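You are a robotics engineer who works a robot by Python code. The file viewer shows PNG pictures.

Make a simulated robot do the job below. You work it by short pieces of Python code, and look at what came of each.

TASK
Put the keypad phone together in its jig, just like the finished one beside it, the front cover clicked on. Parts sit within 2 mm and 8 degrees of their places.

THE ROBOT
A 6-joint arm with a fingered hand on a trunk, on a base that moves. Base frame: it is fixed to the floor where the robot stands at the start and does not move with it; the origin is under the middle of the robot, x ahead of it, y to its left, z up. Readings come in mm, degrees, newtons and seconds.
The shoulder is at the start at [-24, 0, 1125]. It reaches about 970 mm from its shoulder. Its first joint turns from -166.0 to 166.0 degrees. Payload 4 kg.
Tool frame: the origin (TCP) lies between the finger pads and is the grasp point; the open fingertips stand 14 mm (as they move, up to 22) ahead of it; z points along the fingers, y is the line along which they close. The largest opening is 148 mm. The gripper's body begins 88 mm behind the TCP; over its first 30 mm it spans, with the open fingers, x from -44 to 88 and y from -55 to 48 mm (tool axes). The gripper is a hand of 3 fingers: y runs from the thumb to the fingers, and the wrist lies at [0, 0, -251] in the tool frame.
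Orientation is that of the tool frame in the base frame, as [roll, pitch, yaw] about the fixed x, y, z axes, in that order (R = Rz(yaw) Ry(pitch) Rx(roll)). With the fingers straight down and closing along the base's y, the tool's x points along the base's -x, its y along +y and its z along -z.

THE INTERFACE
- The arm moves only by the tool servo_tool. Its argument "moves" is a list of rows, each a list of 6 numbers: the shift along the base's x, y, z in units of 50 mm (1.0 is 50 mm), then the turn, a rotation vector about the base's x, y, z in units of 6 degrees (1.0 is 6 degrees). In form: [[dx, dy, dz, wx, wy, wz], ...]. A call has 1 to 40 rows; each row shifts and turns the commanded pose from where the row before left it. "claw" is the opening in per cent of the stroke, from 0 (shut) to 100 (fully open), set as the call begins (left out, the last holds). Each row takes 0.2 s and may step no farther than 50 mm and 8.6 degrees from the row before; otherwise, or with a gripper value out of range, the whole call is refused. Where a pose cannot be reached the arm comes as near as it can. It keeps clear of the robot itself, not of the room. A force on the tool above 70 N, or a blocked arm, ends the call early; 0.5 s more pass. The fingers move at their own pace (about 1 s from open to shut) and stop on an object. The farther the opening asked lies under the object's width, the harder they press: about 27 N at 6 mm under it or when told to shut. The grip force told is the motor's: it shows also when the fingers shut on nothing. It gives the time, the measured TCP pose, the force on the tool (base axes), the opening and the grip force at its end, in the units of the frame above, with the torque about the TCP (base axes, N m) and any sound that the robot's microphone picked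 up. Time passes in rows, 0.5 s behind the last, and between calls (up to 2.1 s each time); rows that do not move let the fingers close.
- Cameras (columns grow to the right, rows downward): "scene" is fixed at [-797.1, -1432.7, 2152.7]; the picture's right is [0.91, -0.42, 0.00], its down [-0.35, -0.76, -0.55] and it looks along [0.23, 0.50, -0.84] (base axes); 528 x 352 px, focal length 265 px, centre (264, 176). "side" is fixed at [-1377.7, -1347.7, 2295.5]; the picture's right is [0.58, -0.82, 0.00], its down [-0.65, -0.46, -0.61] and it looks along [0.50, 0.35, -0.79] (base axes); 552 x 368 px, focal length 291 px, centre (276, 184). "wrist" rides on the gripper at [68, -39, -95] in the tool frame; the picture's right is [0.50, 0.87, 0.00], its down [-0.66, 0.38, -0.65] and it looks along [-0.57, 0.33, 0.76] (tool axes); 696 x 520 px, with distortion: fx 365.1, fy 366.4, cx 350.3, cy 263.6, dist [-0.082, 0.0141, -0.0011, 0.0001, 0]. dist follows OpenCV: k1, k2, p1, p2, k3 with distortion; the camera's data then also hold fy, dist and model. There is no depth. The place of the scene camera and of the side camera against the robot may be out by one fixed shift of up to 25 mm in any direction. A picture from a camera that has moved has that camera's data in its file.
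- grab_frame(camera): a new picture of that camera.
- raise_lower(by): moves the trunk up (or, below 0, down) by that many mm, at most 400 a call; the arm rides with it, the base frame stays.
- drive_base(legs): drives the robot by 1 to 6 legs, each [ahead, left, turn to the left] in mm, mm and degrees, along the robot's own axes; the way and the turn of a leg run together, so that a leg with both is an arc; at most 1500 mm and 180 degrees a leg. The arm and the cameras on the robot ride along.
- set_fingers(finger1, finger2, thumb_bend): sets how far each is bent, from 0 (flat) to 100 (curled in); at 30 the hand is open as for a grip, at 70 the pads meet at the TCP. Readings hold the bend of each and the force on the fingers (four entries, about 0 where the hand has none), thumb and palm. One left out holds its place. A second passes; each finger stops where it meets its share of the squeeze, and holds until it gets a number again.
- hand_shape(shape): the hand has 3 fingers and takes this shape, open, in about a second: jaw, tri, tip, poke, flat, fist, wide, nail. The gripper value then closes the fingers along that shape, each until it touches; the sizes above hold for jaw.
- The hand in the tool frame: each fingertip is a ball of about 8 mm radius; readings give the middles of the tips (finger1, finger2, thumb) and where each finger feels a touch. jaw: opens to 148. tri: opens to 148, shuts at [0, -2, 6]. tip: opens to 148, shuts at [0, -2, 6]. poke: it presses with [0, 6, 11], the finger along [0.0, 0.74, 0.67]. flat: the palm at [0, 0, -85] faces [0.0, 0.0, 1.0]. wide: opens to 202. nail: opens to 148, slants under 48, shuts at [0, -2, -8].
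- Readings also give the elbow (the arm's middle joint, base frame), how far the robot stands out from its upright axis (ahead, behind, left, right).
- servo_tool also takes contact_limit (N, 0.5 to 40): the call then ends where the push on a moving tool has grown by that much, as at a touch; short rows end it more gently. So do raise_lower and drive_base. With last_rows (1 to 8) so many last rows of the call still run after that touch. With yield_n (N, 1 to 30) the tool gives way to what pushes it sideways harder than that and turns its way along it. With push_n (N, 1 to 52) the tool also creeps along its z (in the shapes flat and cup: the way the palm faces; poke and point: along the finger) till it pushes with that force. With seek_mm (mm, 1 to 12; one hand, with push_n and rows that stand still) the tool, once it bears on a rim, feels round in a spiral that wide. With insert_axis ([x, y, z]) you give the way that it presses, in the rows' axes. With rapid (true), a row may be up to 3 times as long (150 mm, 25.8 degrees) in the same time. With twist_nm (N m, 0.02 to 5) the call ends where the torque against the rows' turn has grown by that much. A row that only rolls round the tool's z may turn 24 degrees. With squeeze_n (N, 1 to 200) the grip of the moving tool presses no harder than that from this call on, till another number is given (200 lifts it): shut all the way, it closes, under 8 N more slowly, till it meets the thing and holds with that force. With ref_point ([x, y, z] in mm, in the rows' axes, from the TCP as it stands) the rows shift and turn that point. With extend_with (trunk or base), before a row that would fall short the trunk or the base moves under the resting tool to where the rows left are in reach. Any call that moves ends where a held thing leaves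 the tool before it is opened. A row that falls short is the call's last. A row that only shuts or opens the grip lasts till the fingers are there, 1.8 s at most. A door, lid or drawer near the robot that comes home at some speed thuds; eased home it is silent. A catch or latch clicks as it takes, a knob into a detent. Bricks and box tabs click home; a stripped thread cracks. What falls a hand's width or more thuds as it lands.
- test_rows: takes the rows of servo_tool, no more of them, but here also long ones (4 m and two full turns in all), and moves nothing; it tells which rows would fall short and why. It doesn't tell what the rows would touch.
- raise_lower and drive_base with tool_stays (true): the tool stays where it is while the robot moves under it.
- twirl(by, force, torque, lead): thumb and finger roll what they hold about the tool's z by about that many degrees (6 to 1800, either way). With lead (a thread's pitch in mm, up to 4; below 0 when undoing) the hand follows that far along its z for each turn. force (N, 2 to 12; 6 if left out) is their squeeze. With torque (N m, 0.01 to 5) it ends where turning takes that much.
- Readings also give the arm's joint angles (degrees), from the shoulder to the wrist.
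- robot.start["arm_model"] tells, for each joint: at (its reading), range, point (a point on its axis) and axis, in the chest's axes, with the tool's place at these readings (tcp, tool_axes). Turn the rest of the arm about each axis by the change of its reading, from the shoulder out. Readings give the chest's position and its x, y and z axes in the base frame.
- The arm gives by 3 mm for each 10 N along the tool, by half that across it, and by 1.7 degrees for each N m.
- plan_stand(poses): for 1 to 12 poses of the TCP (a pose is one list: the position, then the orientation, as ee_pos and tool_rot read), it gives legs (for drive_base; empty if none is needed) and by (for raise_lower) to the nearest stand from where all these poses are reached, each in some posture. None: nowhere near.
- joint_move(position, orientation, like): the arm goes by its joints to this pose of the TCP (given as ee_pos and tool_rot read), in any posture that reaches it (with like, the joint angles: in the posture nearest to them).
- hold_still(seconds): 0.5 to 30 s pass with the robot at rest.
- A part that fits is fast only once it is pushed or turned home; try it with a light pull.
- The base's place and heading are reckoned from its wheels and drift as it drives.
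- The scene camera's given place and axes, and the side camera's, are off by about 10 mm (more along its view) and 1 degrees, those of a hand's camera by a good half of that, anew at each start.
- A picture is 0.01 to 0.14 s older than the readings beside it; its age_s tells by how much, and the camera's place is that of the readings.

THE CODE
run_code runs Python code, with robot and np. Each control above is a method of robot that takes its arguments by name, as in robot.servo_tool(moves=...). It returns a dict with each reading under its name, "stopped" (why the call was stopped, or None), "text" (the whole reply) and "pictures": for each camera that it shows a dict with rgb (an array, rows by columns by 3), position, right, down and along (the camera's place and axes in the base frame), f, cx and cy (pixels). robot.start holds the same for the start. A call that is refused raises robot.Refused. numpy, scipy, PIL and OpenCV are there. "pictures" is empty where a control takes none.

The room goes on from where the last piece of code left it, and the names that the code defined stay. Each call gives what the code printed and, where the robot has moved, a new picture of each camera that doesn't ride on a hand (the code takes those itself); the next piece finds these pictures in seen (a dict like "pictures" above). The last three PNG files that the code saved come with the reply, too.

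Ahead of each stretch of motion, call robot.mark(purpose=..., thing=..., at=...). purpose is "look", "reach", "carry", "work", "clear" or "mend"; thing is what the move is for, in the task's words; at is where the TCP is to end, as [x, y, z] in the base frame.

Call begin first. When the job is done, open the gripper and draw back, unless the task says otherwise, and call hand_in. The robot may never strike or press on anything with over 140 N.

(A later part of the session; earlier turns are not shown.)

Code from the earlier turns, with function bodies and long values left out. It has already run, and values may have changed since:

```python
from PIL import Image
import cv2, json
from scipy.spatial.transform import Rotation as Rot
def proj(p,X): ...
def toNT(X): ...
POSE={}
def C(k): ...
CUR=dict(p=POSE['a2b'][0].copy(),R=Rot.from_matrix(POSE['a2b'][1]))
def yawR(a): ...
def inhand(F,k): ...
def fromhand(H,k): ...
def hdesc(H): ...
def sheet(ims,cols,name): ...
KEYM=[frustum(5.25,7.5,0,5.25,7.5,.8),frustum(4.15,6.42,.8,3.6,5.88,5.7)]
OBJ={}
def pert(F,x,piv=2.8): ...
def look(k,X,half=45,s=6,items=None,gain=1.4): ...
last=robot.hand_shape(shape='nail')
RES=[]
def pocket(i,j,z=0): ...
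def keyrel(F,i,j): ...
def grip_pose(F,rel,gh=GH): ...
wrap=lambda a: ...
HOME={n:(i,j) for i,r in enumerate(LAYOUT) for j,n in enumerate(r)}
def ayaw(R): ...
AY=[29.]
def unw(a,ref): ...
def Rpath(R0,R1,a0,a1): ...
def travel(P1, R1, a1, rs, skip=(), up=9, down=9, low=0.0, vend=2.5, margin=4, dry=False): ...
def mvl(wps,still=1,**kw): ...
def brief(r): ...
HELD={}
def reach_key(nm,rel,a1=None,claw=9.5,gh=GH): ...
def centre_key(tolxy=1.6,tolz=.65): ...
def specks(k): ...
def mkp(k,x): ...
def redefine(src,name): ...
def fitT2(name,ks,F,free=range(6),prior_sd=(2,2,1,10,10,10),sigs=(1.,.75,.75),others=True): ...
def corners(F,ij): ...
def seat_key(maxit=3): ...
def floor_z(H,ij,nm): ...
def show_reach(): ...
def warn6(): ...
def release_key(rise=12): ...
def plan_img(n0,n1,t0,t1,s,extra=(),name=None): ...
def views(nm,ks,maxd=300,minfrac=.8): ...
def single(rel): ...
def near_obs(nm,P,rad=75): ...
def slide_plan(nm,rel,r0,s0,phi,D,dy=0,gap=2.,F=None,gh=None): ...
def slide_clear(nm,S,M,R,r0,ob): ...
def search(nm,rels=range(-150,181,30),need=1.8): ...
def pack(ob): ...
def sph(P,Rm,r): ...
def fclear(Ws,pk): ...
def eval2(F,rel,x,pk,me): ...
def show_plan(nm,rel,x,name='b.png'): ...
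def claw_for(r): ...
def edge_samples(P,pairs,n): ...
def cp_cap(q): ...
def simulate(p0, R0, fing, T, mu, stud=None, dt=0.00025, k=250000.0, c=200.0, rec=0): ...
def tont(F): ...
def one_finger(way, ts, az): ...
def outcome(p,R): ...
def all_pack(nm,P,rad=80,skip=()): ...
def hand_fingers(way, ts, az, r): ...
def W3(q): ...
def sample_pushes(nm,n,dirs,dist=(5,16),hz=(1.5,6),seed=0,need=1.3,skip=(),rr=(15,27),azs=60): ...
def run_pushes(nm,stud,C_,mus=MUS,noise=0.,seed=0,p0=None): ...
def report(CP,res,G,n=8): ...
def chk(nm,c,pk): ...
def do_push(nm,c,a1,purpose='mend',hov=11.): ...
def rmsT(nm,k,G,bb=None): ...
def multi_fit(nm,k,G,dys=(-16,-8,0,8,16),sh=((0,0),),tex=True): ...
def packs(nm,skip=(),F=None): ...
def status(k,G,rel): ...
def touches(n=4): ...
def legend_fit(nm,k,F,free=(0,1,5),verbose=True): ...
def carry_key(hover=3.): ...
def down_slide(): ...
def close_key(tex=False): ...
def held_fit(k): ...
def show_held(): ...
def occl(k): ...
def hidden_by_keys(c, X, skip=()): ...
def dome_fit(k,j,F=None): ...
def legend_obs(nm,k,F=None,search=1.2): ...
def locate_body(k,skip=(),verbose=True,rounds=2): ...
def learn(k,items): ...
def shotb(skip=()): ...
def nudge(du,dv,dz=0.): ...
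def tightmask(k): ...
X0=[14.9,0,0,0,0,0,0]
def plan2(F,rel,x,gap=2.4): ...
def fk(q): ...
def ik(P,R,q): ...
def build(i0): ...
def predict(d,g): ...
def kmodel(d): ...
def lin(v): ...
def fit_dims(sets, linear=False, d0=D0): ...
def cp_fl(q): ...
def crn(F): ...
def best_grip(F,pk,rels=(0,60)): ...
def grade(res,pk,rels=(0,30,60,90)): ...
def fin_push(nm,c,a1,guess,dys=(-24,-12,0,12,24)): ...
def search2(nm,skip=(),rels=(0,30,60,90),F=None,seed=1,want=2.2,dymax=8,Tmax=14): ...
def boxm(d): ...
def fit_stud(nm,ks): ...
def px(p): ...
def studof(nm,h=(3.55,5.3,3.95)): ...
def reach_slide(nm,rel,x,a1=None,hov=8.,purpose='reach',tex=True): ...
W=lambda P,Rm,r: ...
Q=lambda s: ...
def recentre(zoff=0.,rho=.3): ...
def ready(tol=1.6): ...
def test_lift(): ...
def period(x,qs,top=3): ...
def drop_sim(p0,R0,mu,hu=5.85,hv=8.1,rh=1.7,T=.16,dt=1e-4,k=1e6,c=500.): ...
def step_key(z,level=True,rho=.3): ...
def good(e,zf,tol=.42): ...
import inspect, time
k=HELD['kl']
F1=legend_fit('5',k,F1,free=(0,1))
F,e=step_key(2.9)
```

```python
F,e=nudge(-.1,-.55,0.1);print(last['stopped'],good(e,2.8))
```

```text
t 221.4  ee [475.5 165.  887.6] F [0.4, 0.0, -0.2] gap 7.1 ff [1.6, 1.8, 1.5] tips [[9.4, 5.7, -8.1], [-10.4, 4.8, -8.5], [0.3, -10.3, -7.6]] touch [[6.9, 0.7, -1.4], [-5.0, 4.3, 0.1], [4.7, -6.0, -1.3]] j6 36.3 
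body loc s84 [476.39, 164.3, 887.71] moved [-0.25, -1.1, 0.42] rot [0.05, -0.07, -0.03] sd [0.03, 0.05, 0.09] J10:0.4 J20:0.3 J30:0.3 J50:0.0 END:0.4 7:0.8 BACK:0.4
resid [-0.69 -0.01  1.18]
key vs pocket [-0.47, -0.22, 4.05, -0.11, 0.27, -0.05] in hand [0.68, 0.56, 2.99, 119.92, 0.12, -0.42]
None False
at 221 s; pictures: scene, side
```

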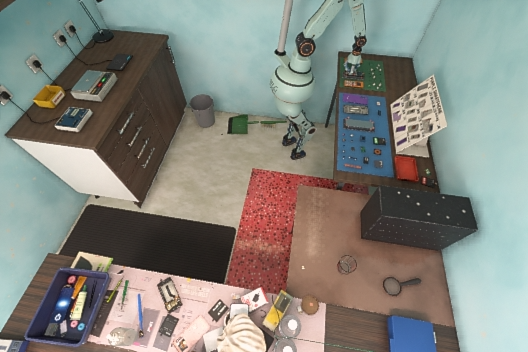

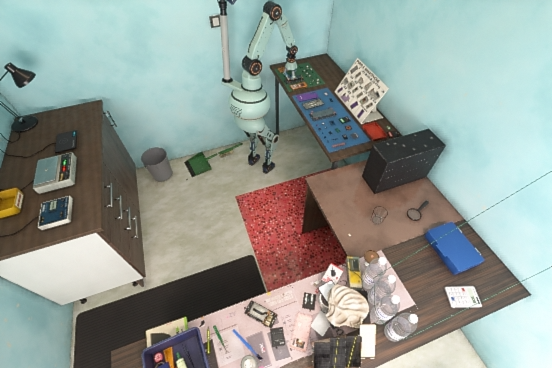

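```python
F,e=nudge(.35,0.05,-.6);print(last['stopped'],good(e,2.8))
```

```text
t 221.9  ee [476.3 164.7 886.8] F [0.0, 0.0, 0.0] gap 7.1 ff [1.7, 1.9, 1.4] tips [[9.4, 5.7, -8.1], [-10.4, 4.8, -8.5], [0.3, -10.3, -7.6]] touch [[7.0, 0.8, -1.1], [-5.4, 3.8, 0.2], [4.0, -5.8, -0.8]] j6 36.2 
body loc s85 [476.19, 164.17, 886.64] moved [-0.31, -1.06, 0.37] rot [0.1, 0.03, 0.05] sd [0.03, 0.05, 0.09] J10:0.1 J20:0.1 J30:0.2 J50:0.4 END:0.2 7:0.6 BACK:0.1
resid [-1.05 -0.27  0.62]
key vs pocket [-0.68, -0.34, 2.97, -0.05, 0.32, 0.0] in hand [0.67, 0.56, 2.99, 119.92, 0.12, -0.42]
None False
at 222 s; pictures: scene, side
```

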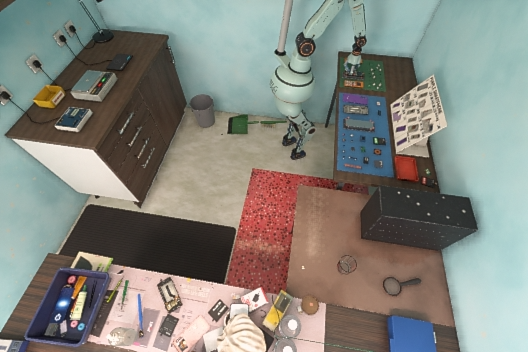

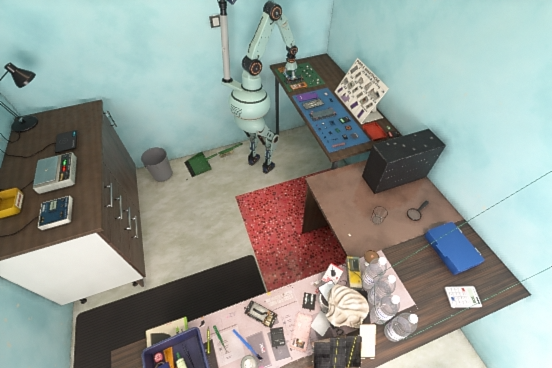

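```python
F,e=nudge(.5,0.1,0.);print(last['stopped'],good(e,2.8))
```

```text
t 222.2  ee [476.3 164.7 886.8] F [0.2, -0.1, -0.4] gap 7.1 ff [1.6, 1.8, 1.4] tips [[9.4, 5.7, -8.1], [-10.4, 4.8, -8.5], [0.3, -10.3, -7.6]] touch [[6.9, 1.3, -1.3], [-4.6, 4.0, -0.5], [4.4, -6.6, -1.5]] j6 36.2 
body loc s86 [476.23, 164.22, 886.7] moved [-0.3, -1.04, 0.39] rot [0.1, 0.04, 0.06] sd [0.03, 0.05, 0.09] J10:0.1 J20:0.2 J30:0.3 J50:0.3 END:0.2 7:0.4 BACK:0.1
resid [-1.28 -0.15  0.45]
key vs pocket [-0.63, -0.3, 3.03, -0.05, 0.32, -0.0] in hand [0.67, 0.56, 2.99, 119.92, 0.12, -0.42]
None False
at 222 s; pictures: scene, side
```

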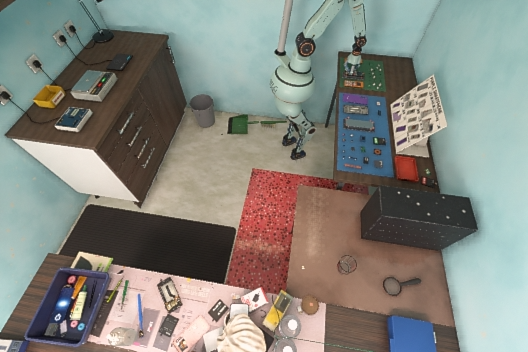

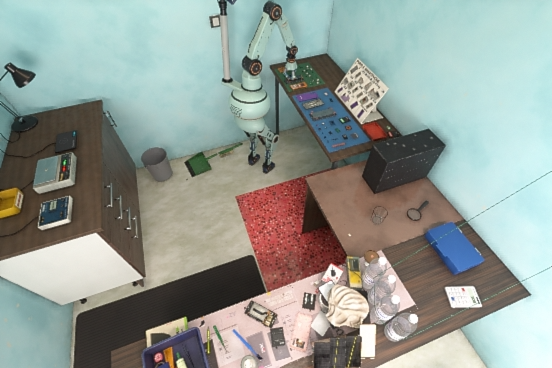

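```python
F,e=nudge(.4,0.05,0.);print(last['stopped'],good(e,2.8))
```

```text
t 222.7  ee [477.5 164.  885.9] F [0.7, -0.4, 0.0] gap 7.1 ff [2.3, 1.8, 1.5] tips [[9.4, 5.7, -8.1], [-10.4, 4.8, -8.5], [0.3, -10.3, -7.6]] touch [[8.2, 1.9, -1.3], [-4.4, 3.7, 0.5], [4.4, -5.5, -1.0]] j6 36.2 
body loc s87 [477.27, 164.27, 885.7] moved [-0.29, -1.13, 0.2] rot [-0.03, 0.04, 0.13] sd [0.05, 0.06, 0.11] J30:0.4 J50:0.3 END:0.1 7:0.0 BACK:0.1
resid [-0.49 -0.11 -0.54]
key vs pocket [0.39, -0.24, 2.03, 0.07, 0.21, 0.0] in hand [0.66, 0.56, 2.99, 119.92, 0.12, -0.42]
None True
at 223 s; pictures: scene, side
```

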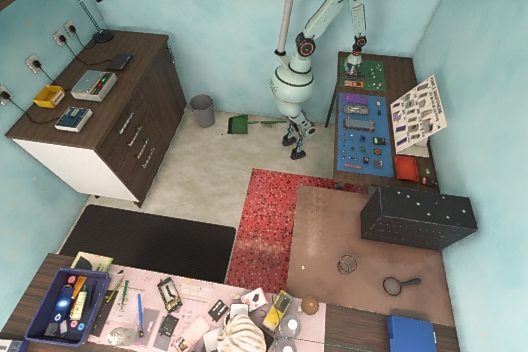

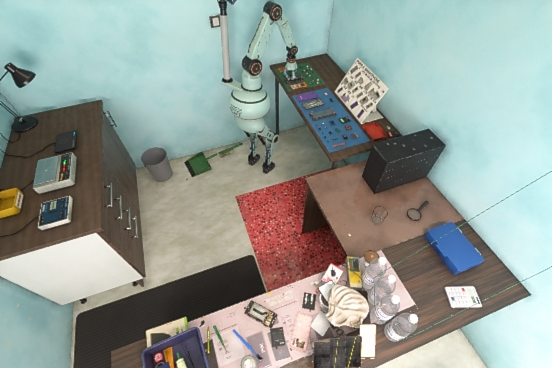

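```python
release_key();HELD.pop('r0',None)
```

```text
t 223.7  ee [477.4 164.1 885.8] F [-0.22, -0.21, 0.46] gap 10.9 ff [0.2, 0.0, 0.1] tips [[12.1, 6.9, -8.1], [-11.8, 5.9, -7.6], [-0.1, -12.4, -7.8]] touch None j6 36.2 
t 224.6  ee [477.  164.3 897.9] F [-0.3, 0.9, 0.2] gap 10.9 ff [0.0, 0.1, 0.0] tips [[12.1, 6.9, -8.1], [-11.8, 5.9, -7.6], [-0.3, -13.2, -8.9]] touch None j6 36.8 
body loc s88 [476.11, 164.25, 897.53] moved [-0.07, 0.02, 0.13] rot [0.03, -0.02, 0.08] sd [0.04, 0.05, 0.08] J00:0.0 J10:0.1 J20:0.1 J30:0.1 J32:0.1 J50:0.1 7:0.1
resid [-1.25 -0.07 -0.69]
SEAT 5 [0.31, -0.25, 0.68, -0.51, 0.22, 0.85] flat fit [0.39, -0.44, 0.45, -0.37]
at 225 s; pictures: scene, side, c2.png
```

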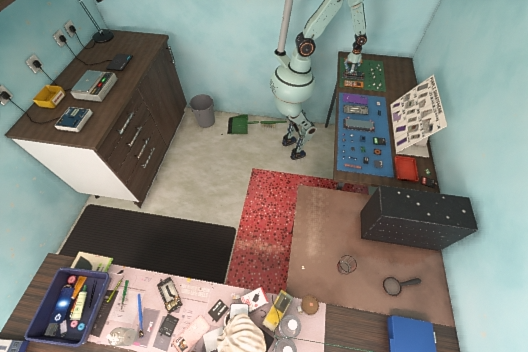

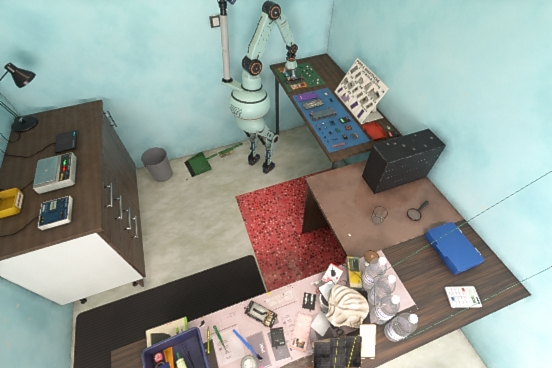

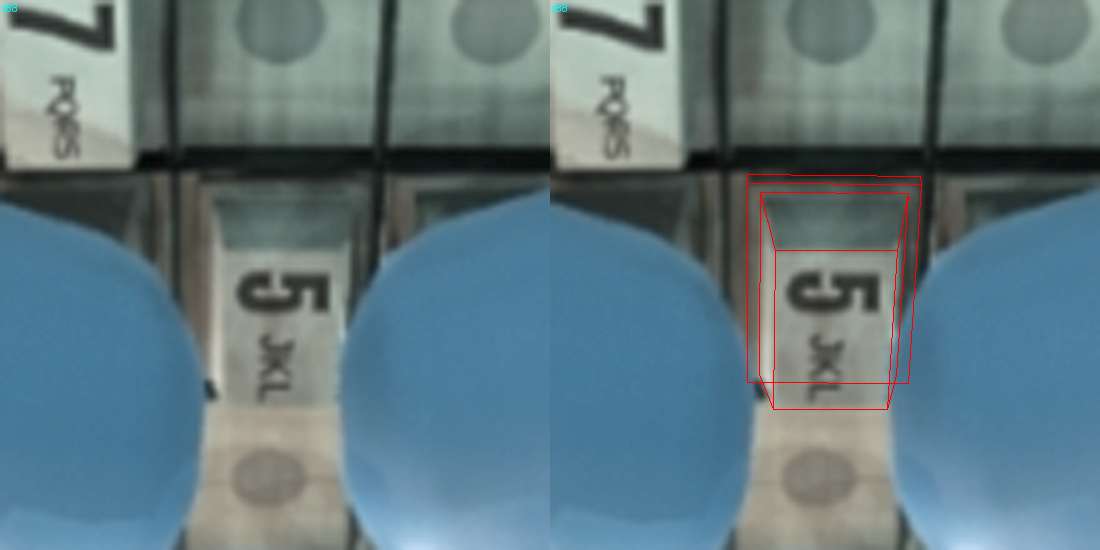

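```python
k=reach_slide('#',60,X0,a1=-106.)
```

```text
Traceback (most recent call last):
  File "code176", line 5, in reach_slide
    F=OBJ[nm][1];S,M,R=plan2(F,rel,x);a1=unw(ayaw(R),AY[0] if a1 is None else a1)
                       ~~~~~^^^^^^^^^
  File "code150", line 16, in plan2
    i,d=single(rel);l=np.array([-d[1],d[0],0]);P0,R=grip_pose(F,rel,GH);d=F[1]@d;l=F[1]@l
                                                    ~~~~~~~~~^^^^^^^^^^
  File "code71", line 35, in grip_pose
    R=Rot.from_matrix(F[1]@Bnt.T)*yawR(rel)
                                  ~~~~^^^^^
  File "code13", line 5, in yawR
    return Rm([180,0,147+a])
TypeError: 'numpy.ndarray' object is not callable
at 225 s; pictures: none, as the robot has not moved
```

```python
import linecache,re
defs={}
for i in range(1,230):
    L=linecache.getlines('code%d'%i)
    for l in L:
        m=re.match(r'def (\w+)\(',l)
        if m: defs.setdefault(m.group(1),[]).append(i)
        if l.startswith('def Rm') or l.startswith('Rm='): print(i,l)
print([ (n,v) for n,v in defs.items() if not callable(globals().get(n))])
print(len(defs))
```

```text
4 def Rm(rpy): return Rot.from_euler('xyz',rpy,degrees=True)

[('Rm', [4])]
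191
at 225 s; pictures: none, as the robot has not moved
```

```python
def Rm(rpy): return Rot.from_euler('xyz',rpy,degrees=True)
print(sorted(defs))
print(np.round((yawR(AY[0])*CUR['R'].inv()).magnitude()*57.3,2),toNT(CUR['p']))
k=reach_slide('#',60,X0,a1=-106.)
```

```text
['BA', 'C', 'H4', 'NT', 'Rm', 'Rpath', 'W3', 'add', 'all_pack', 'ayaw', 'bbox', 'best_grip', 'blob', 'body_fit', 'body_pose', 'boxm', 'boxsd', 'brief', 'build', 'cam', 'campose', 'carry', 'carry_key', 'centre_key', 'chk', 'claw_for', 'clearance', 'close_key', 'cmdtraj', 'corner_fit', 'corners', 'cover_poly', 'cp_cap', 'cp_fl', 'crn', 'crop', 'cropX', 'cumcmd', 'dfit', 'dimfit', 'do_push', 'dome_fit', 'dome_obs', 'domes', 'down_slide', 'drop_sim', 'edge_fit', 'edge_samples', 'eval2', 'ex', 'ex2', 'f', 'fclear', 'fdesc', 'fin_push', 'fingermask', 'fitT', 'fitT2', 'fit_dims', 'fit_stud', 'fitobj', 'fk', 'flat', 'flipF', 'floor_z', 'fmask', 'frame', 'fromhand', 'frustum', 'go', 'good', 'grade', 'grip_pose', 'hand_fingers', 'handspheres', 'hdesc', 'held_fit', 'hidden_by_keys', 'ik', 'inhand', 'joint_resid', 'keyrel', 'kmodel', 'kyaw', 'learn', 'legend_fit', 'legend_obs', 'lin', 'lm', 'locate', 'locate2', 'locate3', 'locate_body', 'look', 'maketex', 'mark', 'match', 'mkp', 'multi_fit', 'mv', 'mvl', 'near_obs', 'nominal', 'nudge', 'obs_obj', 'obstacles', 'occl', 'ocen', 'onbody', 'one_finger', 'onx', 'onz', 'options', 'outcome', 'outline', 'pack', 'packs', 'patch', 'path_rows', 'period', 'pert', 'plan2', 'plan_img', 'planez', 'pocket', 'predict', 'prior', 'proj', 'px', 'ray', 'reach_key', 'reach_slide', 'ready', 'recentre', 'rect', 'redefine', 'release_key', 'render', 'report', 'rmsT', 'rows_to', 'run_pushes', 'sample_pushes', 'search', 'search2', 'seat_key', 'setpose', 'sheet', 'shot', 'shotb', 'show', 'show_held',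 'show_plan', 'show_reach', 'sil', 'simulate', 'single', 'slide_clear', 'slide_plan', 'snap', 'snapavg', 'specks', 'sph', 'status', 'step_key', 'studof', 'sync', 'syncR', 'test_lift', 'tightmask', 'tiltF', 'tipcircles', 'tipres', 'tipsW', 'toNT', 'tobody', 'tont', 'tool_for', 'toolfor', 'top', 'topF', 'touches', 'travel', 'tri', 'unw', 'upd', 'via', 'views', 'warn6', 'wire', 'yawR']
0.69 [476.9 164.3 898. ]
t 227.4  ee [707.8 324.7 863.1] F [-0.3, -0.2, 0.1] gap 13.9 ff [0.0, 0.0, 0.0] tips [[13.1, 7.4, -8.4], [-12.5, 6.9, -8.2], [-0.5, -14.9, -8.2]] touch None j6 37.8 
loc s89 [708.33 325.41 863.2 ] d [0.64 0.53 0.27] sd [0.19 0.16 0.2 ] 18 bad []
resid [ 1.21  2.33 -0.58]
[(5.95, [706.89, 322.86, 852.65, -166.31]), (5.96, [706.87, 322.86, 852.65, -166.27]), (5.97, [706.85, 322.86, 852.65, -166.23]), (6.0, [706.78, 322.84, 852.65, -166.06])]
plan now ((np.float64(3.4500000000000908), 'mat'), np.float64(2.187246929372021), np.float64(2.9999999999999973)) hand off [-1.4 -2.5  0.4] r [15.  14.3 14.9]
at 227 s; pictures: scene, side, c1.png
```

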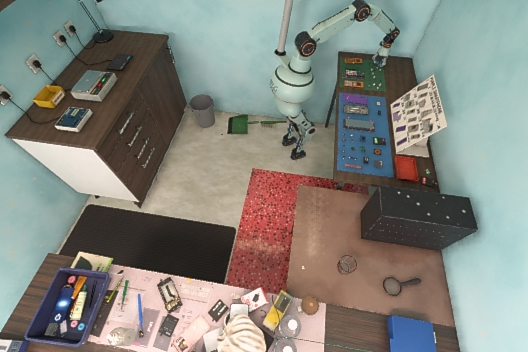

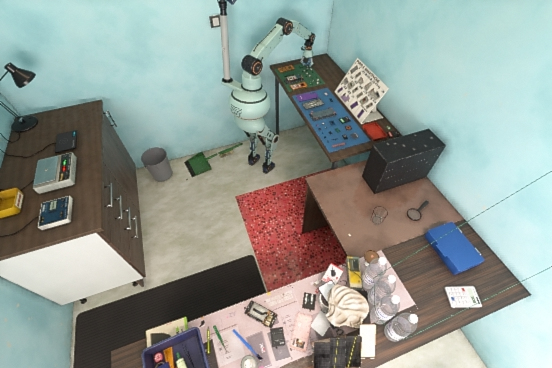

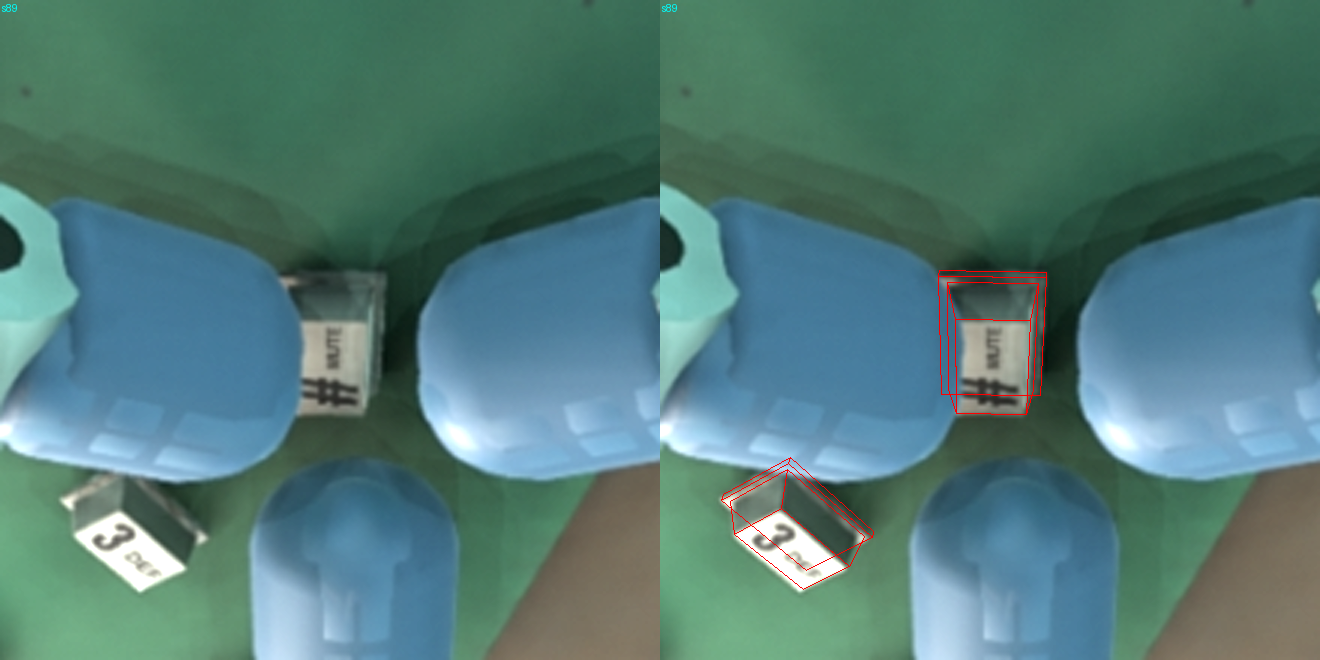

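```python
down_slide()
print(ready())
if ready(): close_key()
```

```text
t 228.4  ee [707.4 321.8 857.5] F [0.4, -0.6, 0.0] gap 13.9 ff [0.1, 0.0, 0.0] tips [[13.1, 7.4, -8.4], [-12.5, 6.9, -8.2], [-0.5, -14.9, -8.2]] touch None j6 38.1 
loc s90 [707.37 322.74 856.04] d [-0.42  0.87 -0.95] sd [0.35 0.35 0.32] 16 bad ['CALL']
resid [0.88 0.58 0.14]
[(4.93, [706.25, 322.61, 852.65, -166.28]), (4.93, [706.28, 322.61, 852.65, -166.02]), (4.93, [706.25, 322.61, 852.65, -166.29])]
tips in key frame [[-14.0, -7.6, 11.7], [-0.9, 14.4, 11.7], [12.1, -6.9, 11.5]] height 3.39 rel 60.3 hand tilt [0.1 0.5]
closing clearance (np.float64(3.7673948261038275), 'mat') centre off (key frame) [ 1.1 -0.1 -0.4]
True
t 229.8  ee [707.3 321.7 857.6] F [0.07, 0.01, 0.36] gap 6.5 ff [1.8, 1.7, 1.3] tips [[10.3, 6.1, -7.7], [-10.7, 5.7, -8.7], [0.8, -11.1, -8.5]] touch [[6.9, 0.9, -0.9], [-4.1, 5.5, -0.9], [4.6, -6.2, -1.1]] j6 38.1 
loc s91 [707.3  322.6  856.16] d [-0.45  0.84 -0.94] sd [0.37 0.4  0.35] 13 bad ['CALL']
resid [0.8  0.39 0.18]
[(3.19, [0.63, 0.8, 3.5, -60.35]), (4.11, [0.24, -0.52, 3.5, -59.84]), (4.12, [0.26, -0.52, 3.5, -59.85])]
legend s91 [0.66, 0.74, 3.5, -61.06, -0.17, 0.41] rms 0.084 n 651 sd [0.  0.  0.4]
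legend s91 [0.65, 0.73, 3.5, -60.93, -0.17, 0.41] rms 0.085 n 645 sd [0.  0.  0.3]
r [12.  12.1 11.1]
touch z [[-1.2, -0.6], [-0.2, -0.2], [-1.1, -0.1]] mean [[7.0, 1.6, -0.9], [-4.4, 4.9, -0.2], [4.0, -6.1, -0.6]] ff [1.6 1.6 1.2] gap 6.5 None
at 231 s; pictures: scene, side, c1.png
```

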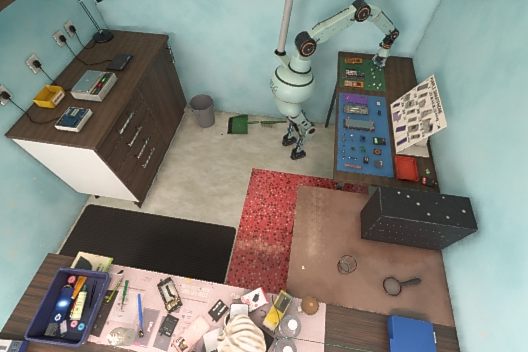

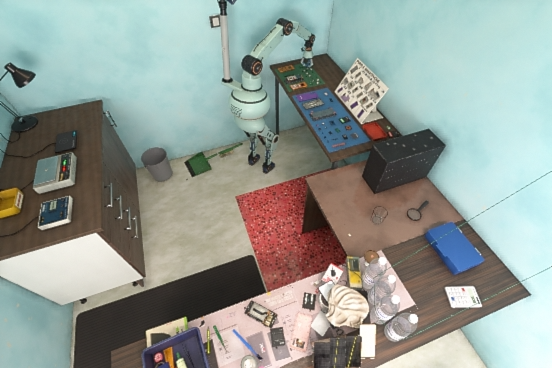

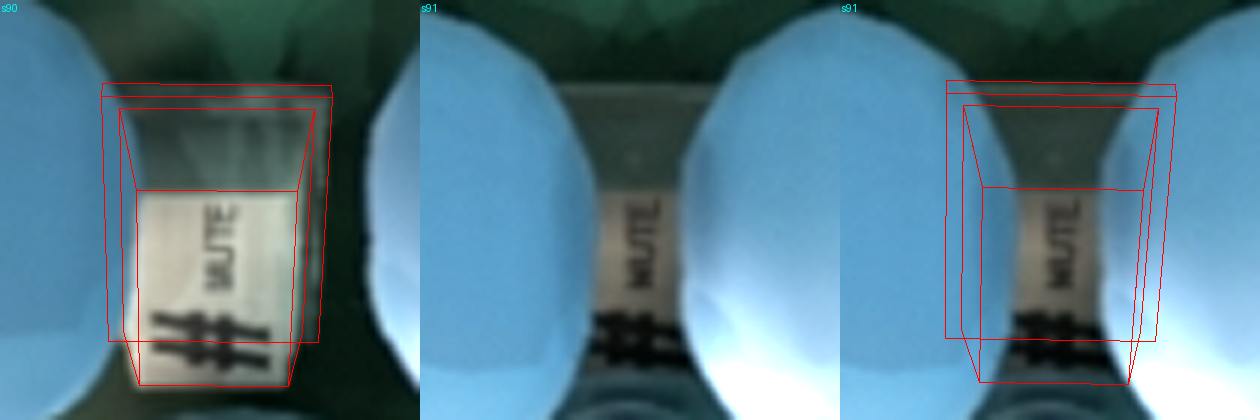

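```python
test_lift()
```

```text
t 231.5  ee [706.5 322.7 859.7] F [-0.2, -0.5, -0.3] gap 6.5 ff [1.5, 1.7, 1.2] tips [[10.3, 6.1, -7.7], [-10.7, 5.7, -8.7], [0.8, -11.1, -8.5]] touch [[6.5, 0.8, -1.4], [-3.1, 3.9, -0.3], [4.4, -5.8, -1.1]] j6 38.1 
loc s92 [707.38 323.14 859.47] d [ 0.21  0.67 -0.73] sd [0.34 0.4  0.38] 16 bad ['4', '0', 'CALL']
resid [0.78 0.75 0.54]
legend s92 [0.68, 0.72, 3.5, -60.93, -0.17, 0.41] rms 0.097 n 676 sd [0. 0.]
touch z [[-1.4, -0.9], [0.3, 0.2], [-1.2, -0.8]] mean [[6.8, 0.8, -1.2], [-4.4, 5.5, 0.2], [2.8, -6.2, -1.0]] ff [1.  1.  1.1] gap 6.5 None
at 233 s; pictures: scene, side, c1.png
```

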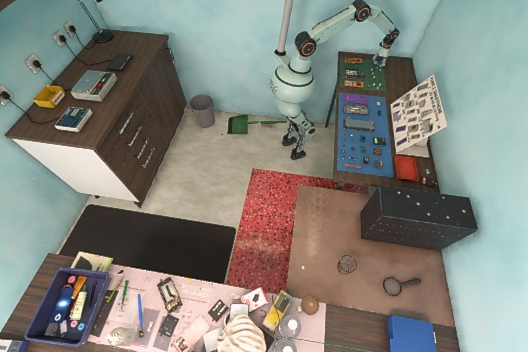

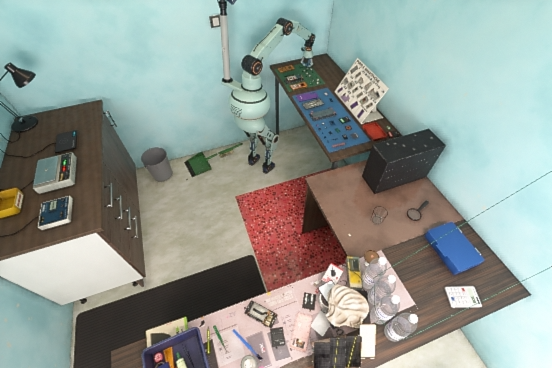

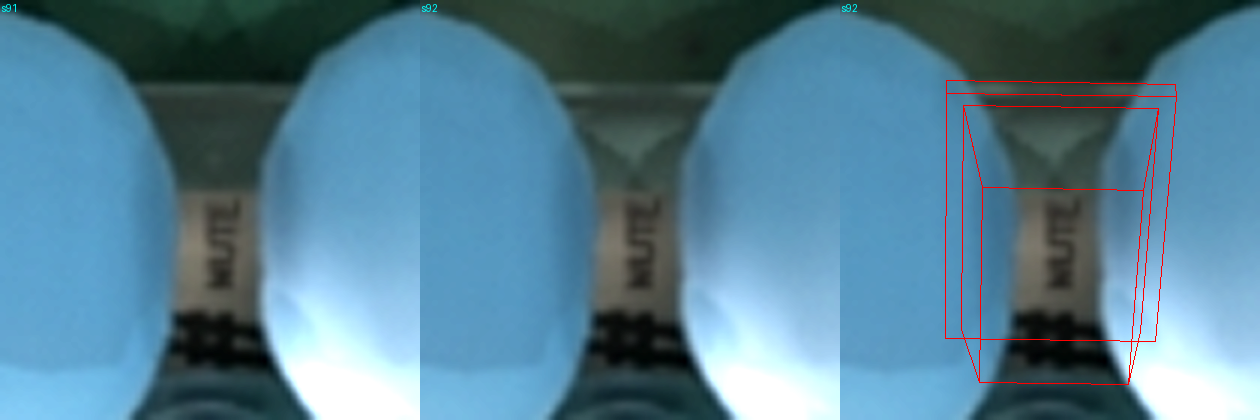

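```python
k=HELD['kl'];F=fromhand(HELD['H'],k);F1=legend_fit('#',k,pert(F,np.r_[0,0,0,0,0,.7]),free=(0,1));HELD['H']=inhand(F1,k)
HELD['a1']=59.
k=carry_key(2.6);HELD['r0']=len(RES)-1;print(last['stopped'],AY)
```

```text
legend s92 [0.67, 0.7, 3.5, -60.23, -0.17, 0.41] rms 0.098 n 665 sd [0. 0.]
t 239.4  ee [453.3 147.9 886.8] F [0.2, 0.1, 0.9] gap 7.1 ff [1.4, 1.2, 1.3] tips [[10.3, 6.1, -7.7], [-8.8, 6.3, -8.0], [0.8, -11.1, -8.5]] touch [[6.7, 1.2, 0.1], [-5.5, 1.9, -1.1], [3.9, -4.8, -1.2]] j6 -146.2 
body loc s93 [454.57, 147.92, 886.87] moved [-0.27, -0.66, 0.29] rot [-0.01, -0.13, 0.01] sd [0.15, 0.15, 0.2] J00:0.1 J10:0.0 J20:0.1 J30:0.2 7:0.6 2:0.3 5:0.2
resid [ 1.23 -0.34  0.29]
WARNING moved in hand [1.35, 0.59, 3.5, -60.23, -0.17, 0.41]
key vs pocket [0.98, -1.16, 2.68, -0.23, 0.0, -0.17] in hand [1.35, 0.59, 3.5, -60.23, -0.17, 0.41]
floor 0.7
None [np.float64(59.251335397591475)]
at 239 s; pictures: scene, side, c1.png
```

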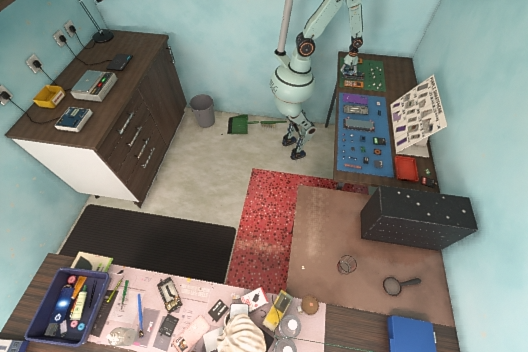

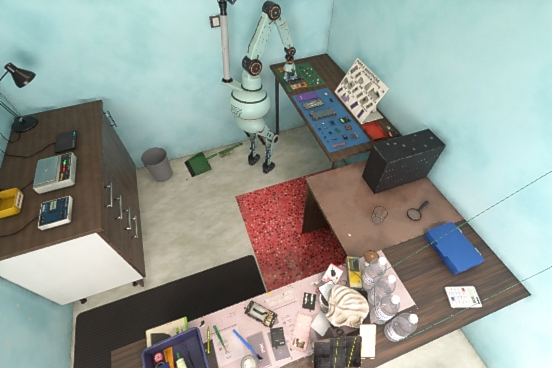

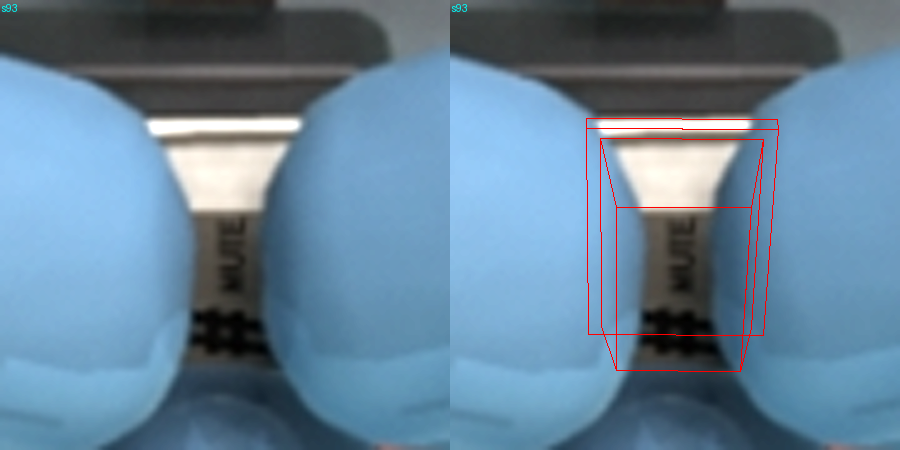

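```python
def rawcrop(k,cx,cy,w,h,z,gain=1.,gam=1.):
    im=C(k)['rgb'][cy-h:cy+h,cx-w:cx+w].astype(np.float32)/255
    im=np.clip((im*gain)**gam,0,1)*255
    im=cv2.resize(im.astype(np.uint8),None,fx=z,fy=z,interpolation=cv2.INTER_CUBIC)
    for y in range(0,2*h,5): im[y*z,:12]=(255,255,0);im[y*z,-12:]=(255,255,0)
    return im
uv=proj(C('s92'),fromhand(HELD['H'],'s92')[0][None]+[0,0,3.])[0];print(uv)
cx,cy=int(uv[0]),int(uv[1])
Image.fromarray(np.hstack([rawcrop('s92',cx,cy,25,40,11,1.6,.8),rawcrop('s93',cx,cy,25,40,11,1.,.8)])).save('c1.png')
```

```text
[359.5 249.8]
at 239 s; pictures: c1.png
```

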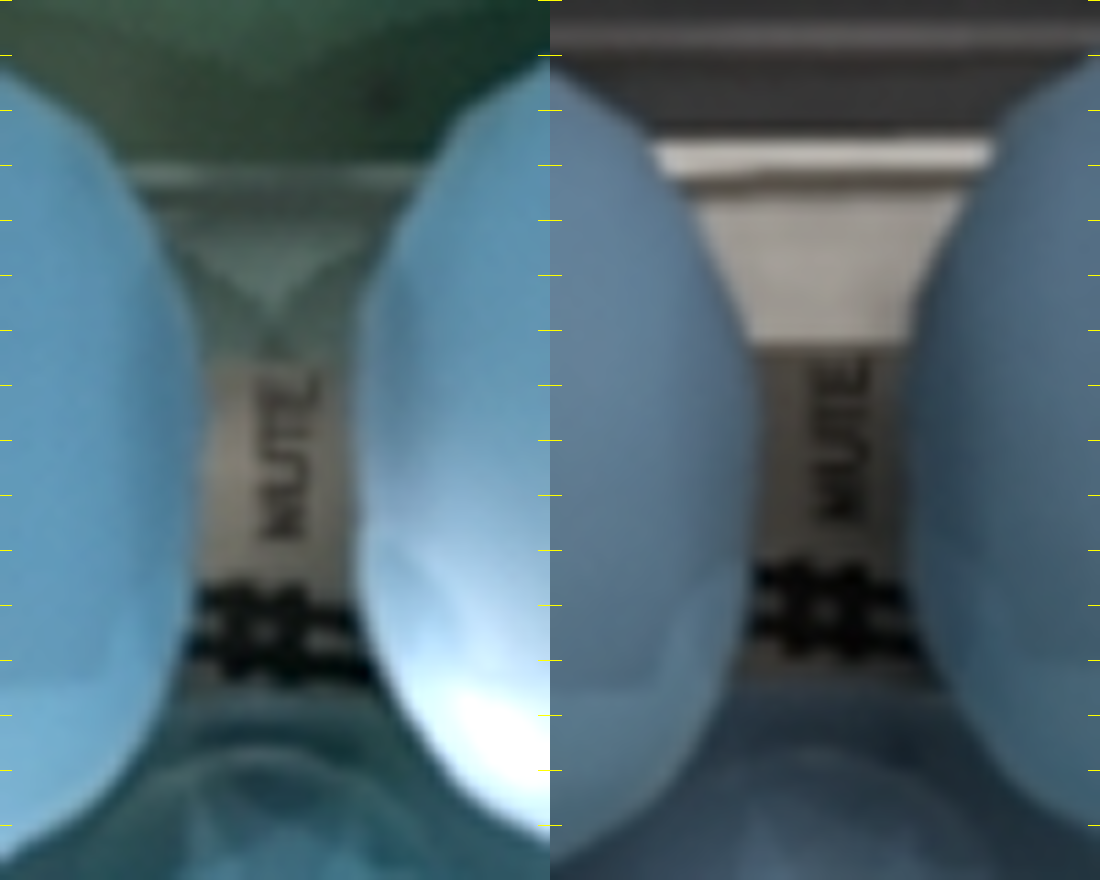

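```python
k='s93';F92=fromhand(HELD['H'],'s92')
H0=(np.array([.67,.7,3.5]),HELD['H'][1]);F0=fromhand(H0,k)
for free in [(0,2),(0,2,3),(0,2,4),(0,2,3,5),(0,1,2,3)]:
    F1=legend_fit('#',k,F0,free=free);print(free,keyrel(F1,*HOME['#']).round(2).tolist())
F1=legend_fit('#',k,F0,free=(0,2,3))
sheet([look(k,F1[0],30,8,items=[],gain=1.4),look(k,F1[0],30,8,items=[(KEYM,F1)],gain=1.4)],2,'c1.png')
```

```text
legend s93 [0.82, 0.93, 4.25, -60.23, -0.17, 0.41] rms 0.084 n 579 sd [0. 0.]
(0, 2) [0.95, -0.52, 1.94, -0.23, 0.0, -0.17]
legend s93 [0.81, 0.94, 4.24, -60.23, -0.11, 0.31] rms 0.084 n 579 sd [0.  0.  0.5]
(0, 2, 3) [0.96, -0.51, 1.94, -0.23, 0.12, -0.17]
legend s93 [0.87, 1.02, 4.25, -60.23, 0.75, 0.96] rms 0.084 n 579 sd [0.1 0.  0.9]
(0, 2, 4) [0.85, -0.52, 1.94, -0.23, -0.02, 0.89]
legend s93 [0.8, 0.92, 4.24, -59.27, -0.13, 0.36] rms 0.082 n 579 sd [0.  0.  0.5 0.4]
(0, 2, 3, 5) [0.97, -0.52, 1.94, 0.73, 0.06, -0.17]
legend s93 [1.65, 0.4, 3.15, -60.23, -0.6, 1.14] rms 0.084 n 579 sd [0.  0.5 0.6 0.6]
(0, 1, 2, 3) [1.0, -1.52, 3.03, -0.23, -0.85, -0.19]
legend s93 [0.81, 0.94, 4.24, -60.23, -0.11, 0.31] rms 0.084 n 579 sd [0.  0.  0.5]
at 239 s; pictures: c1.png
```

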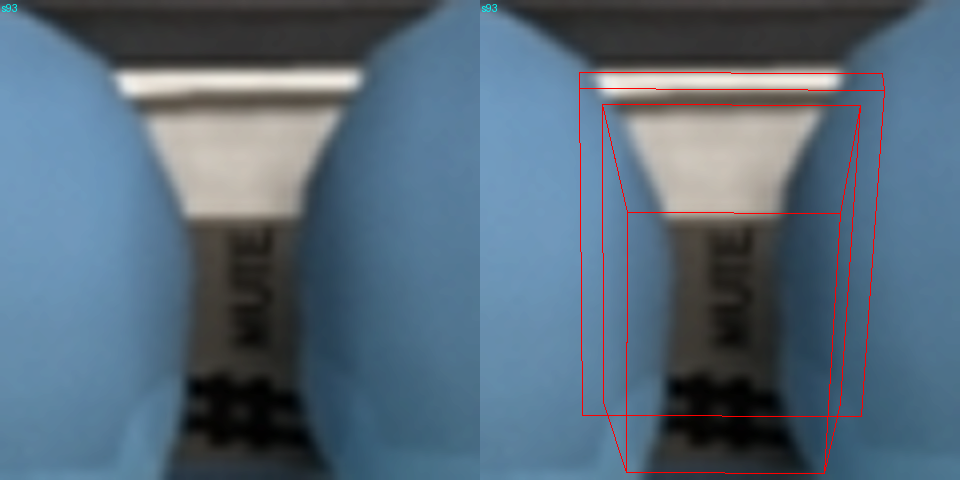

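```python
H0=(np.array([.8,.8,4.12]),HELD['H'][1]);F1=legend_fit('#',k,fromhand(H0,k),free=(0,1));HELD['H']=inhand(F1,k);print(keyrel(F1,*HOME['#']).round(2))
F,e=step_key(2.2);print(last['stopped'],good(e,2.))
```

```text
legend s93 [0.96, 0.85, 4.12, -60.23, -0.17, 0.41] rms 0.1 n 612 sd [0. 0.]
[ 0.9 -0.7  2.1 -0.2  0.  -0.2]
delta [-0.6  0.6  0.2]
t 239.9  ee [453.1 148.  886.9] F [0.4, 0.0, -0.9] gap 7.1 ff [1.3, 1.3, 1.2] tips [[10.3, 6.1, -7.7], [-8.8, 6.3, -8.0], [0.8, -11.1, -8.5]] touch [[7.0, 0.5, -0.5], [-5.4, 1.9, -1.1], [3.8, -5.9, -1.3]] j6 -146.1 
body loc s94 [454.34, 147.93, 886.99] moved [-0.17, -0.51, 0.26] rot [-0.0, -0.09, 0.01] sd [0.14, 0.15, 0.18] J00:0.0 J10:0.0 J20:0.1 J30:0.1 7:0.1 2:0.2 5:0.2
resid [ 1.25 -0.94  0.24]
key vs pocket [0.73, -0.68, 2.19, -0.26, -0.02, -0.13] in hand [0.95, 0.85, 4.12, -60.23, -0.17, 0.41]
None False
at 240 s; pictures: scene, side
```

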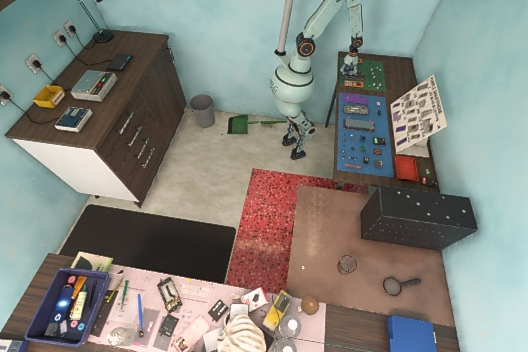

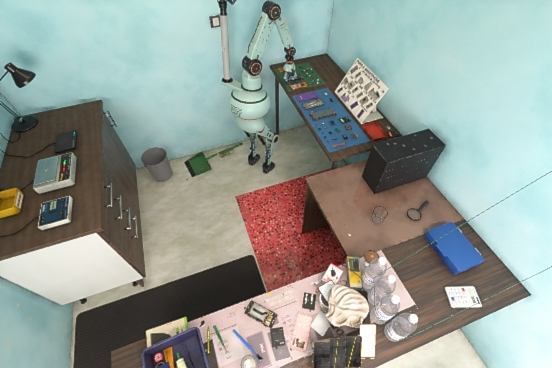

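```python
F,e=nudge(-.4,.45,0.);print(last['stopped'],good(e,2.))
```

```text
t 240.6  ee [453.5 148.8 886.8] F [0.1, 1.2, 0.1] gap 7.1 ff [0.0, 0.1, 0.1] tips [[8.7, 5.1, -9.7], [-9.5, 5.3, -8.6], [-0.7, -9.6, -9.1]] touch None j6 -146.4 
body loc s95 [454.12, 148.96, 886.93] moved [-0.32, -0.66, 0.33] rot [-0.0, -0.04, -0.03] sd [0.15, 0.15, 0.19] J00:0.1 J10:0.1 J20:0.1 J30:0.1 7:0.1 2:0.1 5:0.1
resid [ 1.12 -0.42  0.1 ]
key vs pocket [0.12, 0.22, 2.12, 0.16, 0.05, -0.15] in hand [1.25, 1.11, 4.12, -60.23, -0.17, 0.41]
None True
at 241 s; pictures: scene, side
```

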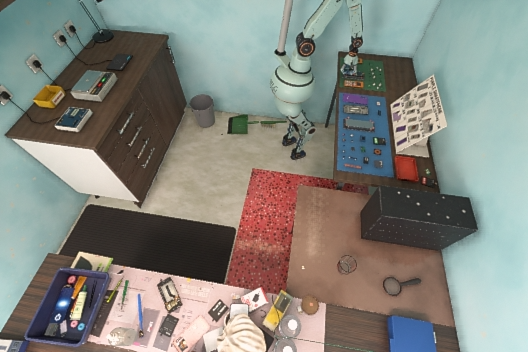

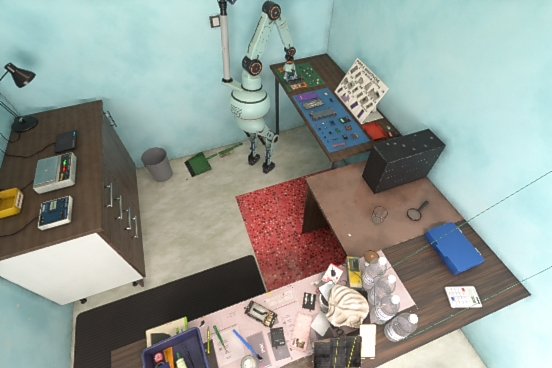

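```python
print(last['stopped']);k='s95';G=pocket(5,2,.45)
sheet([look('s94',G[0],35,6,items=[],gain=1.4),look(k,G[0],35,6,items=[],gain=1.4),look(k,G[0],35,6,items=[(KEYM,G)],gain=1.4)],3,'c1.png')
```

```text
None
at 241 s; pictures: c1.png
```

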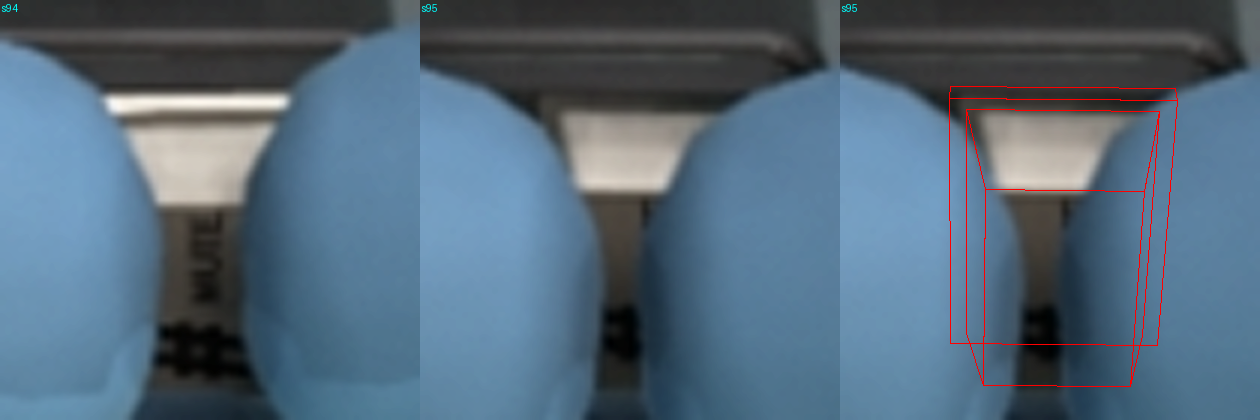

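```python
release_key();HELD.pop('r0',None)
```

```text
t 241.4  ee [453.5 148.8 886.8] F [-0.03, 0.12, -0.11] gap 10.9 ff [0.0, 0.0, 0.1] tips [[10.8, 5.9, -8.5], [-11.0, 5.2, -7.5], [-0.4, -12.5, -8.0]] touch None j6 -146.4 
t 242.2  ee [452.7 148.2 899.4] F [0.0, 0.1, 0.3] gap 11.1 ff [0.0, 0.1, 0.1] tips [[10.8, 5.9, -8.5], [-11.6, 6.0, -8.6], [-0.9, -14.0, -7.2]] touch None j6 -145.6 
body loc s96 [453.62, 148.62, 898.74] moved [0.07, -0.78, 0.63] rot [0.01, -0.04, -0.04] sd [0.11, 0.15, 0.2] J10:0.1 J20:0.2 J30:0.0 J51:0.1 7:0.2
resid [ 0.25 -0.79 -0.16]
SEAT # [-0.37, 0.87, -1.5, -0.63, -1.32, -1.75] flat fit [-0.48, -0.31, 0.45, 0.04]
at 242 s; pictures: scene, side, c2.png
```

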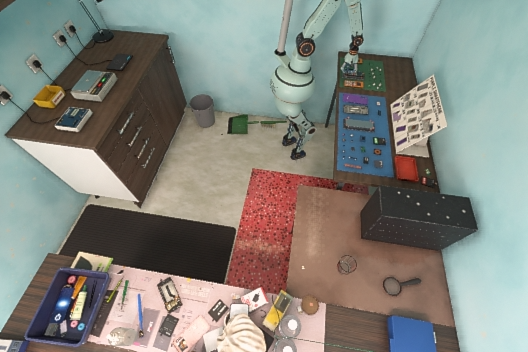

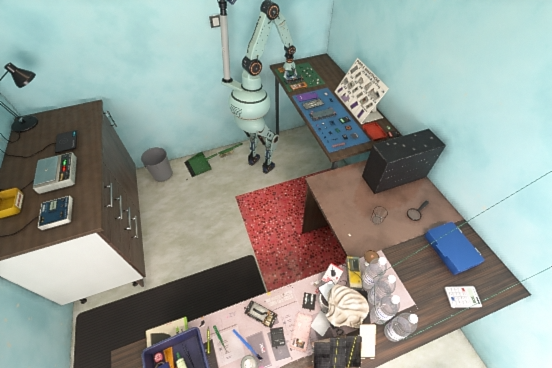

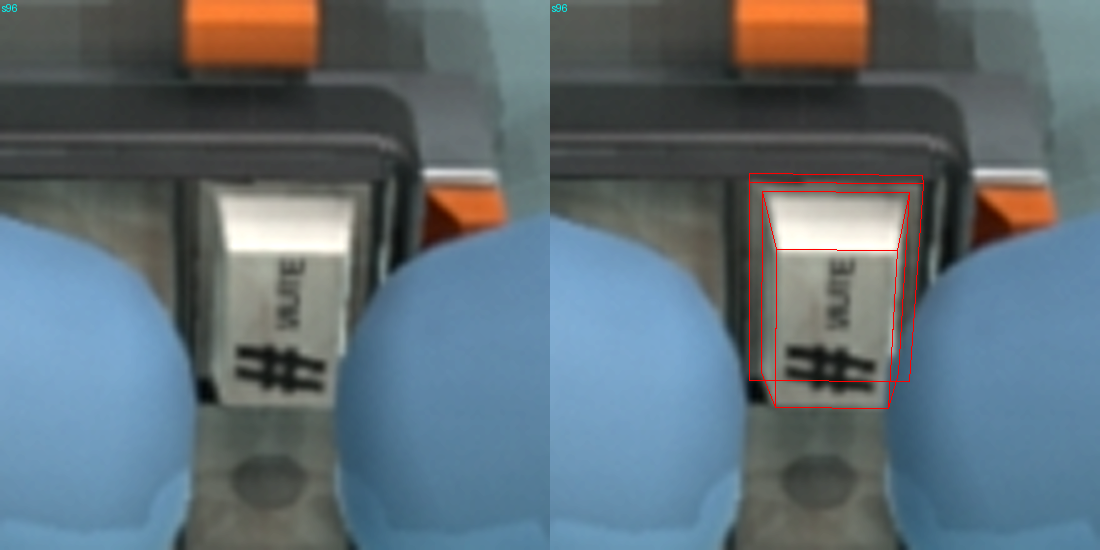

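```python
GH=2.8
def ready(tol=1.6):
    k=HELD['k'];G=OBJ[HELD['nm']][1];o=(grip_pose(G,HELD['rel'],GH)[0]-POSE[k][0])@G[1];return np.hypot(*o[:2])<tol and -.45<o[2]<.6
k=reach_slide('*',60,X0,a1=57.)
```

```text
t 244.7  ee [710.7 255.5 871.4] F [0.1, 0.8, -1.0] gap 13.4 ff [0.0, 0.1, 0.1] tips [[12.8, 7.0, -7.5], [-12.7, 6.7, -8.4], [0.2, -14.9, -7.8]] touch None j6 -131.6 
loc s97 [711.88 255.66 870.68] d [ 0.28 -0.34 -0.72] sd [0.15 0.18 0.33] 4 bad []
resid [ 0.95  0.03 -0.81]
[(5.75, [710.32, 255.98, 860.65, -2.14]), (5.75, [710.32, 255.98, 860.65, -2.14]), (5.76, [710.33, 255.98, 860.65, -2.16]), (5.76, [710.33, 255.98, 860.65, -2.16])]
plan now ((np.float64(3.2404983201154325), 'p20'), np.float64(2.084641788382916), np.float64(2.7999999999999536)) hand off [-1.6  0.3  0.8] r [14.6 14.4 14.9]
at 245 s; pictures: scene, side, c1.png
```

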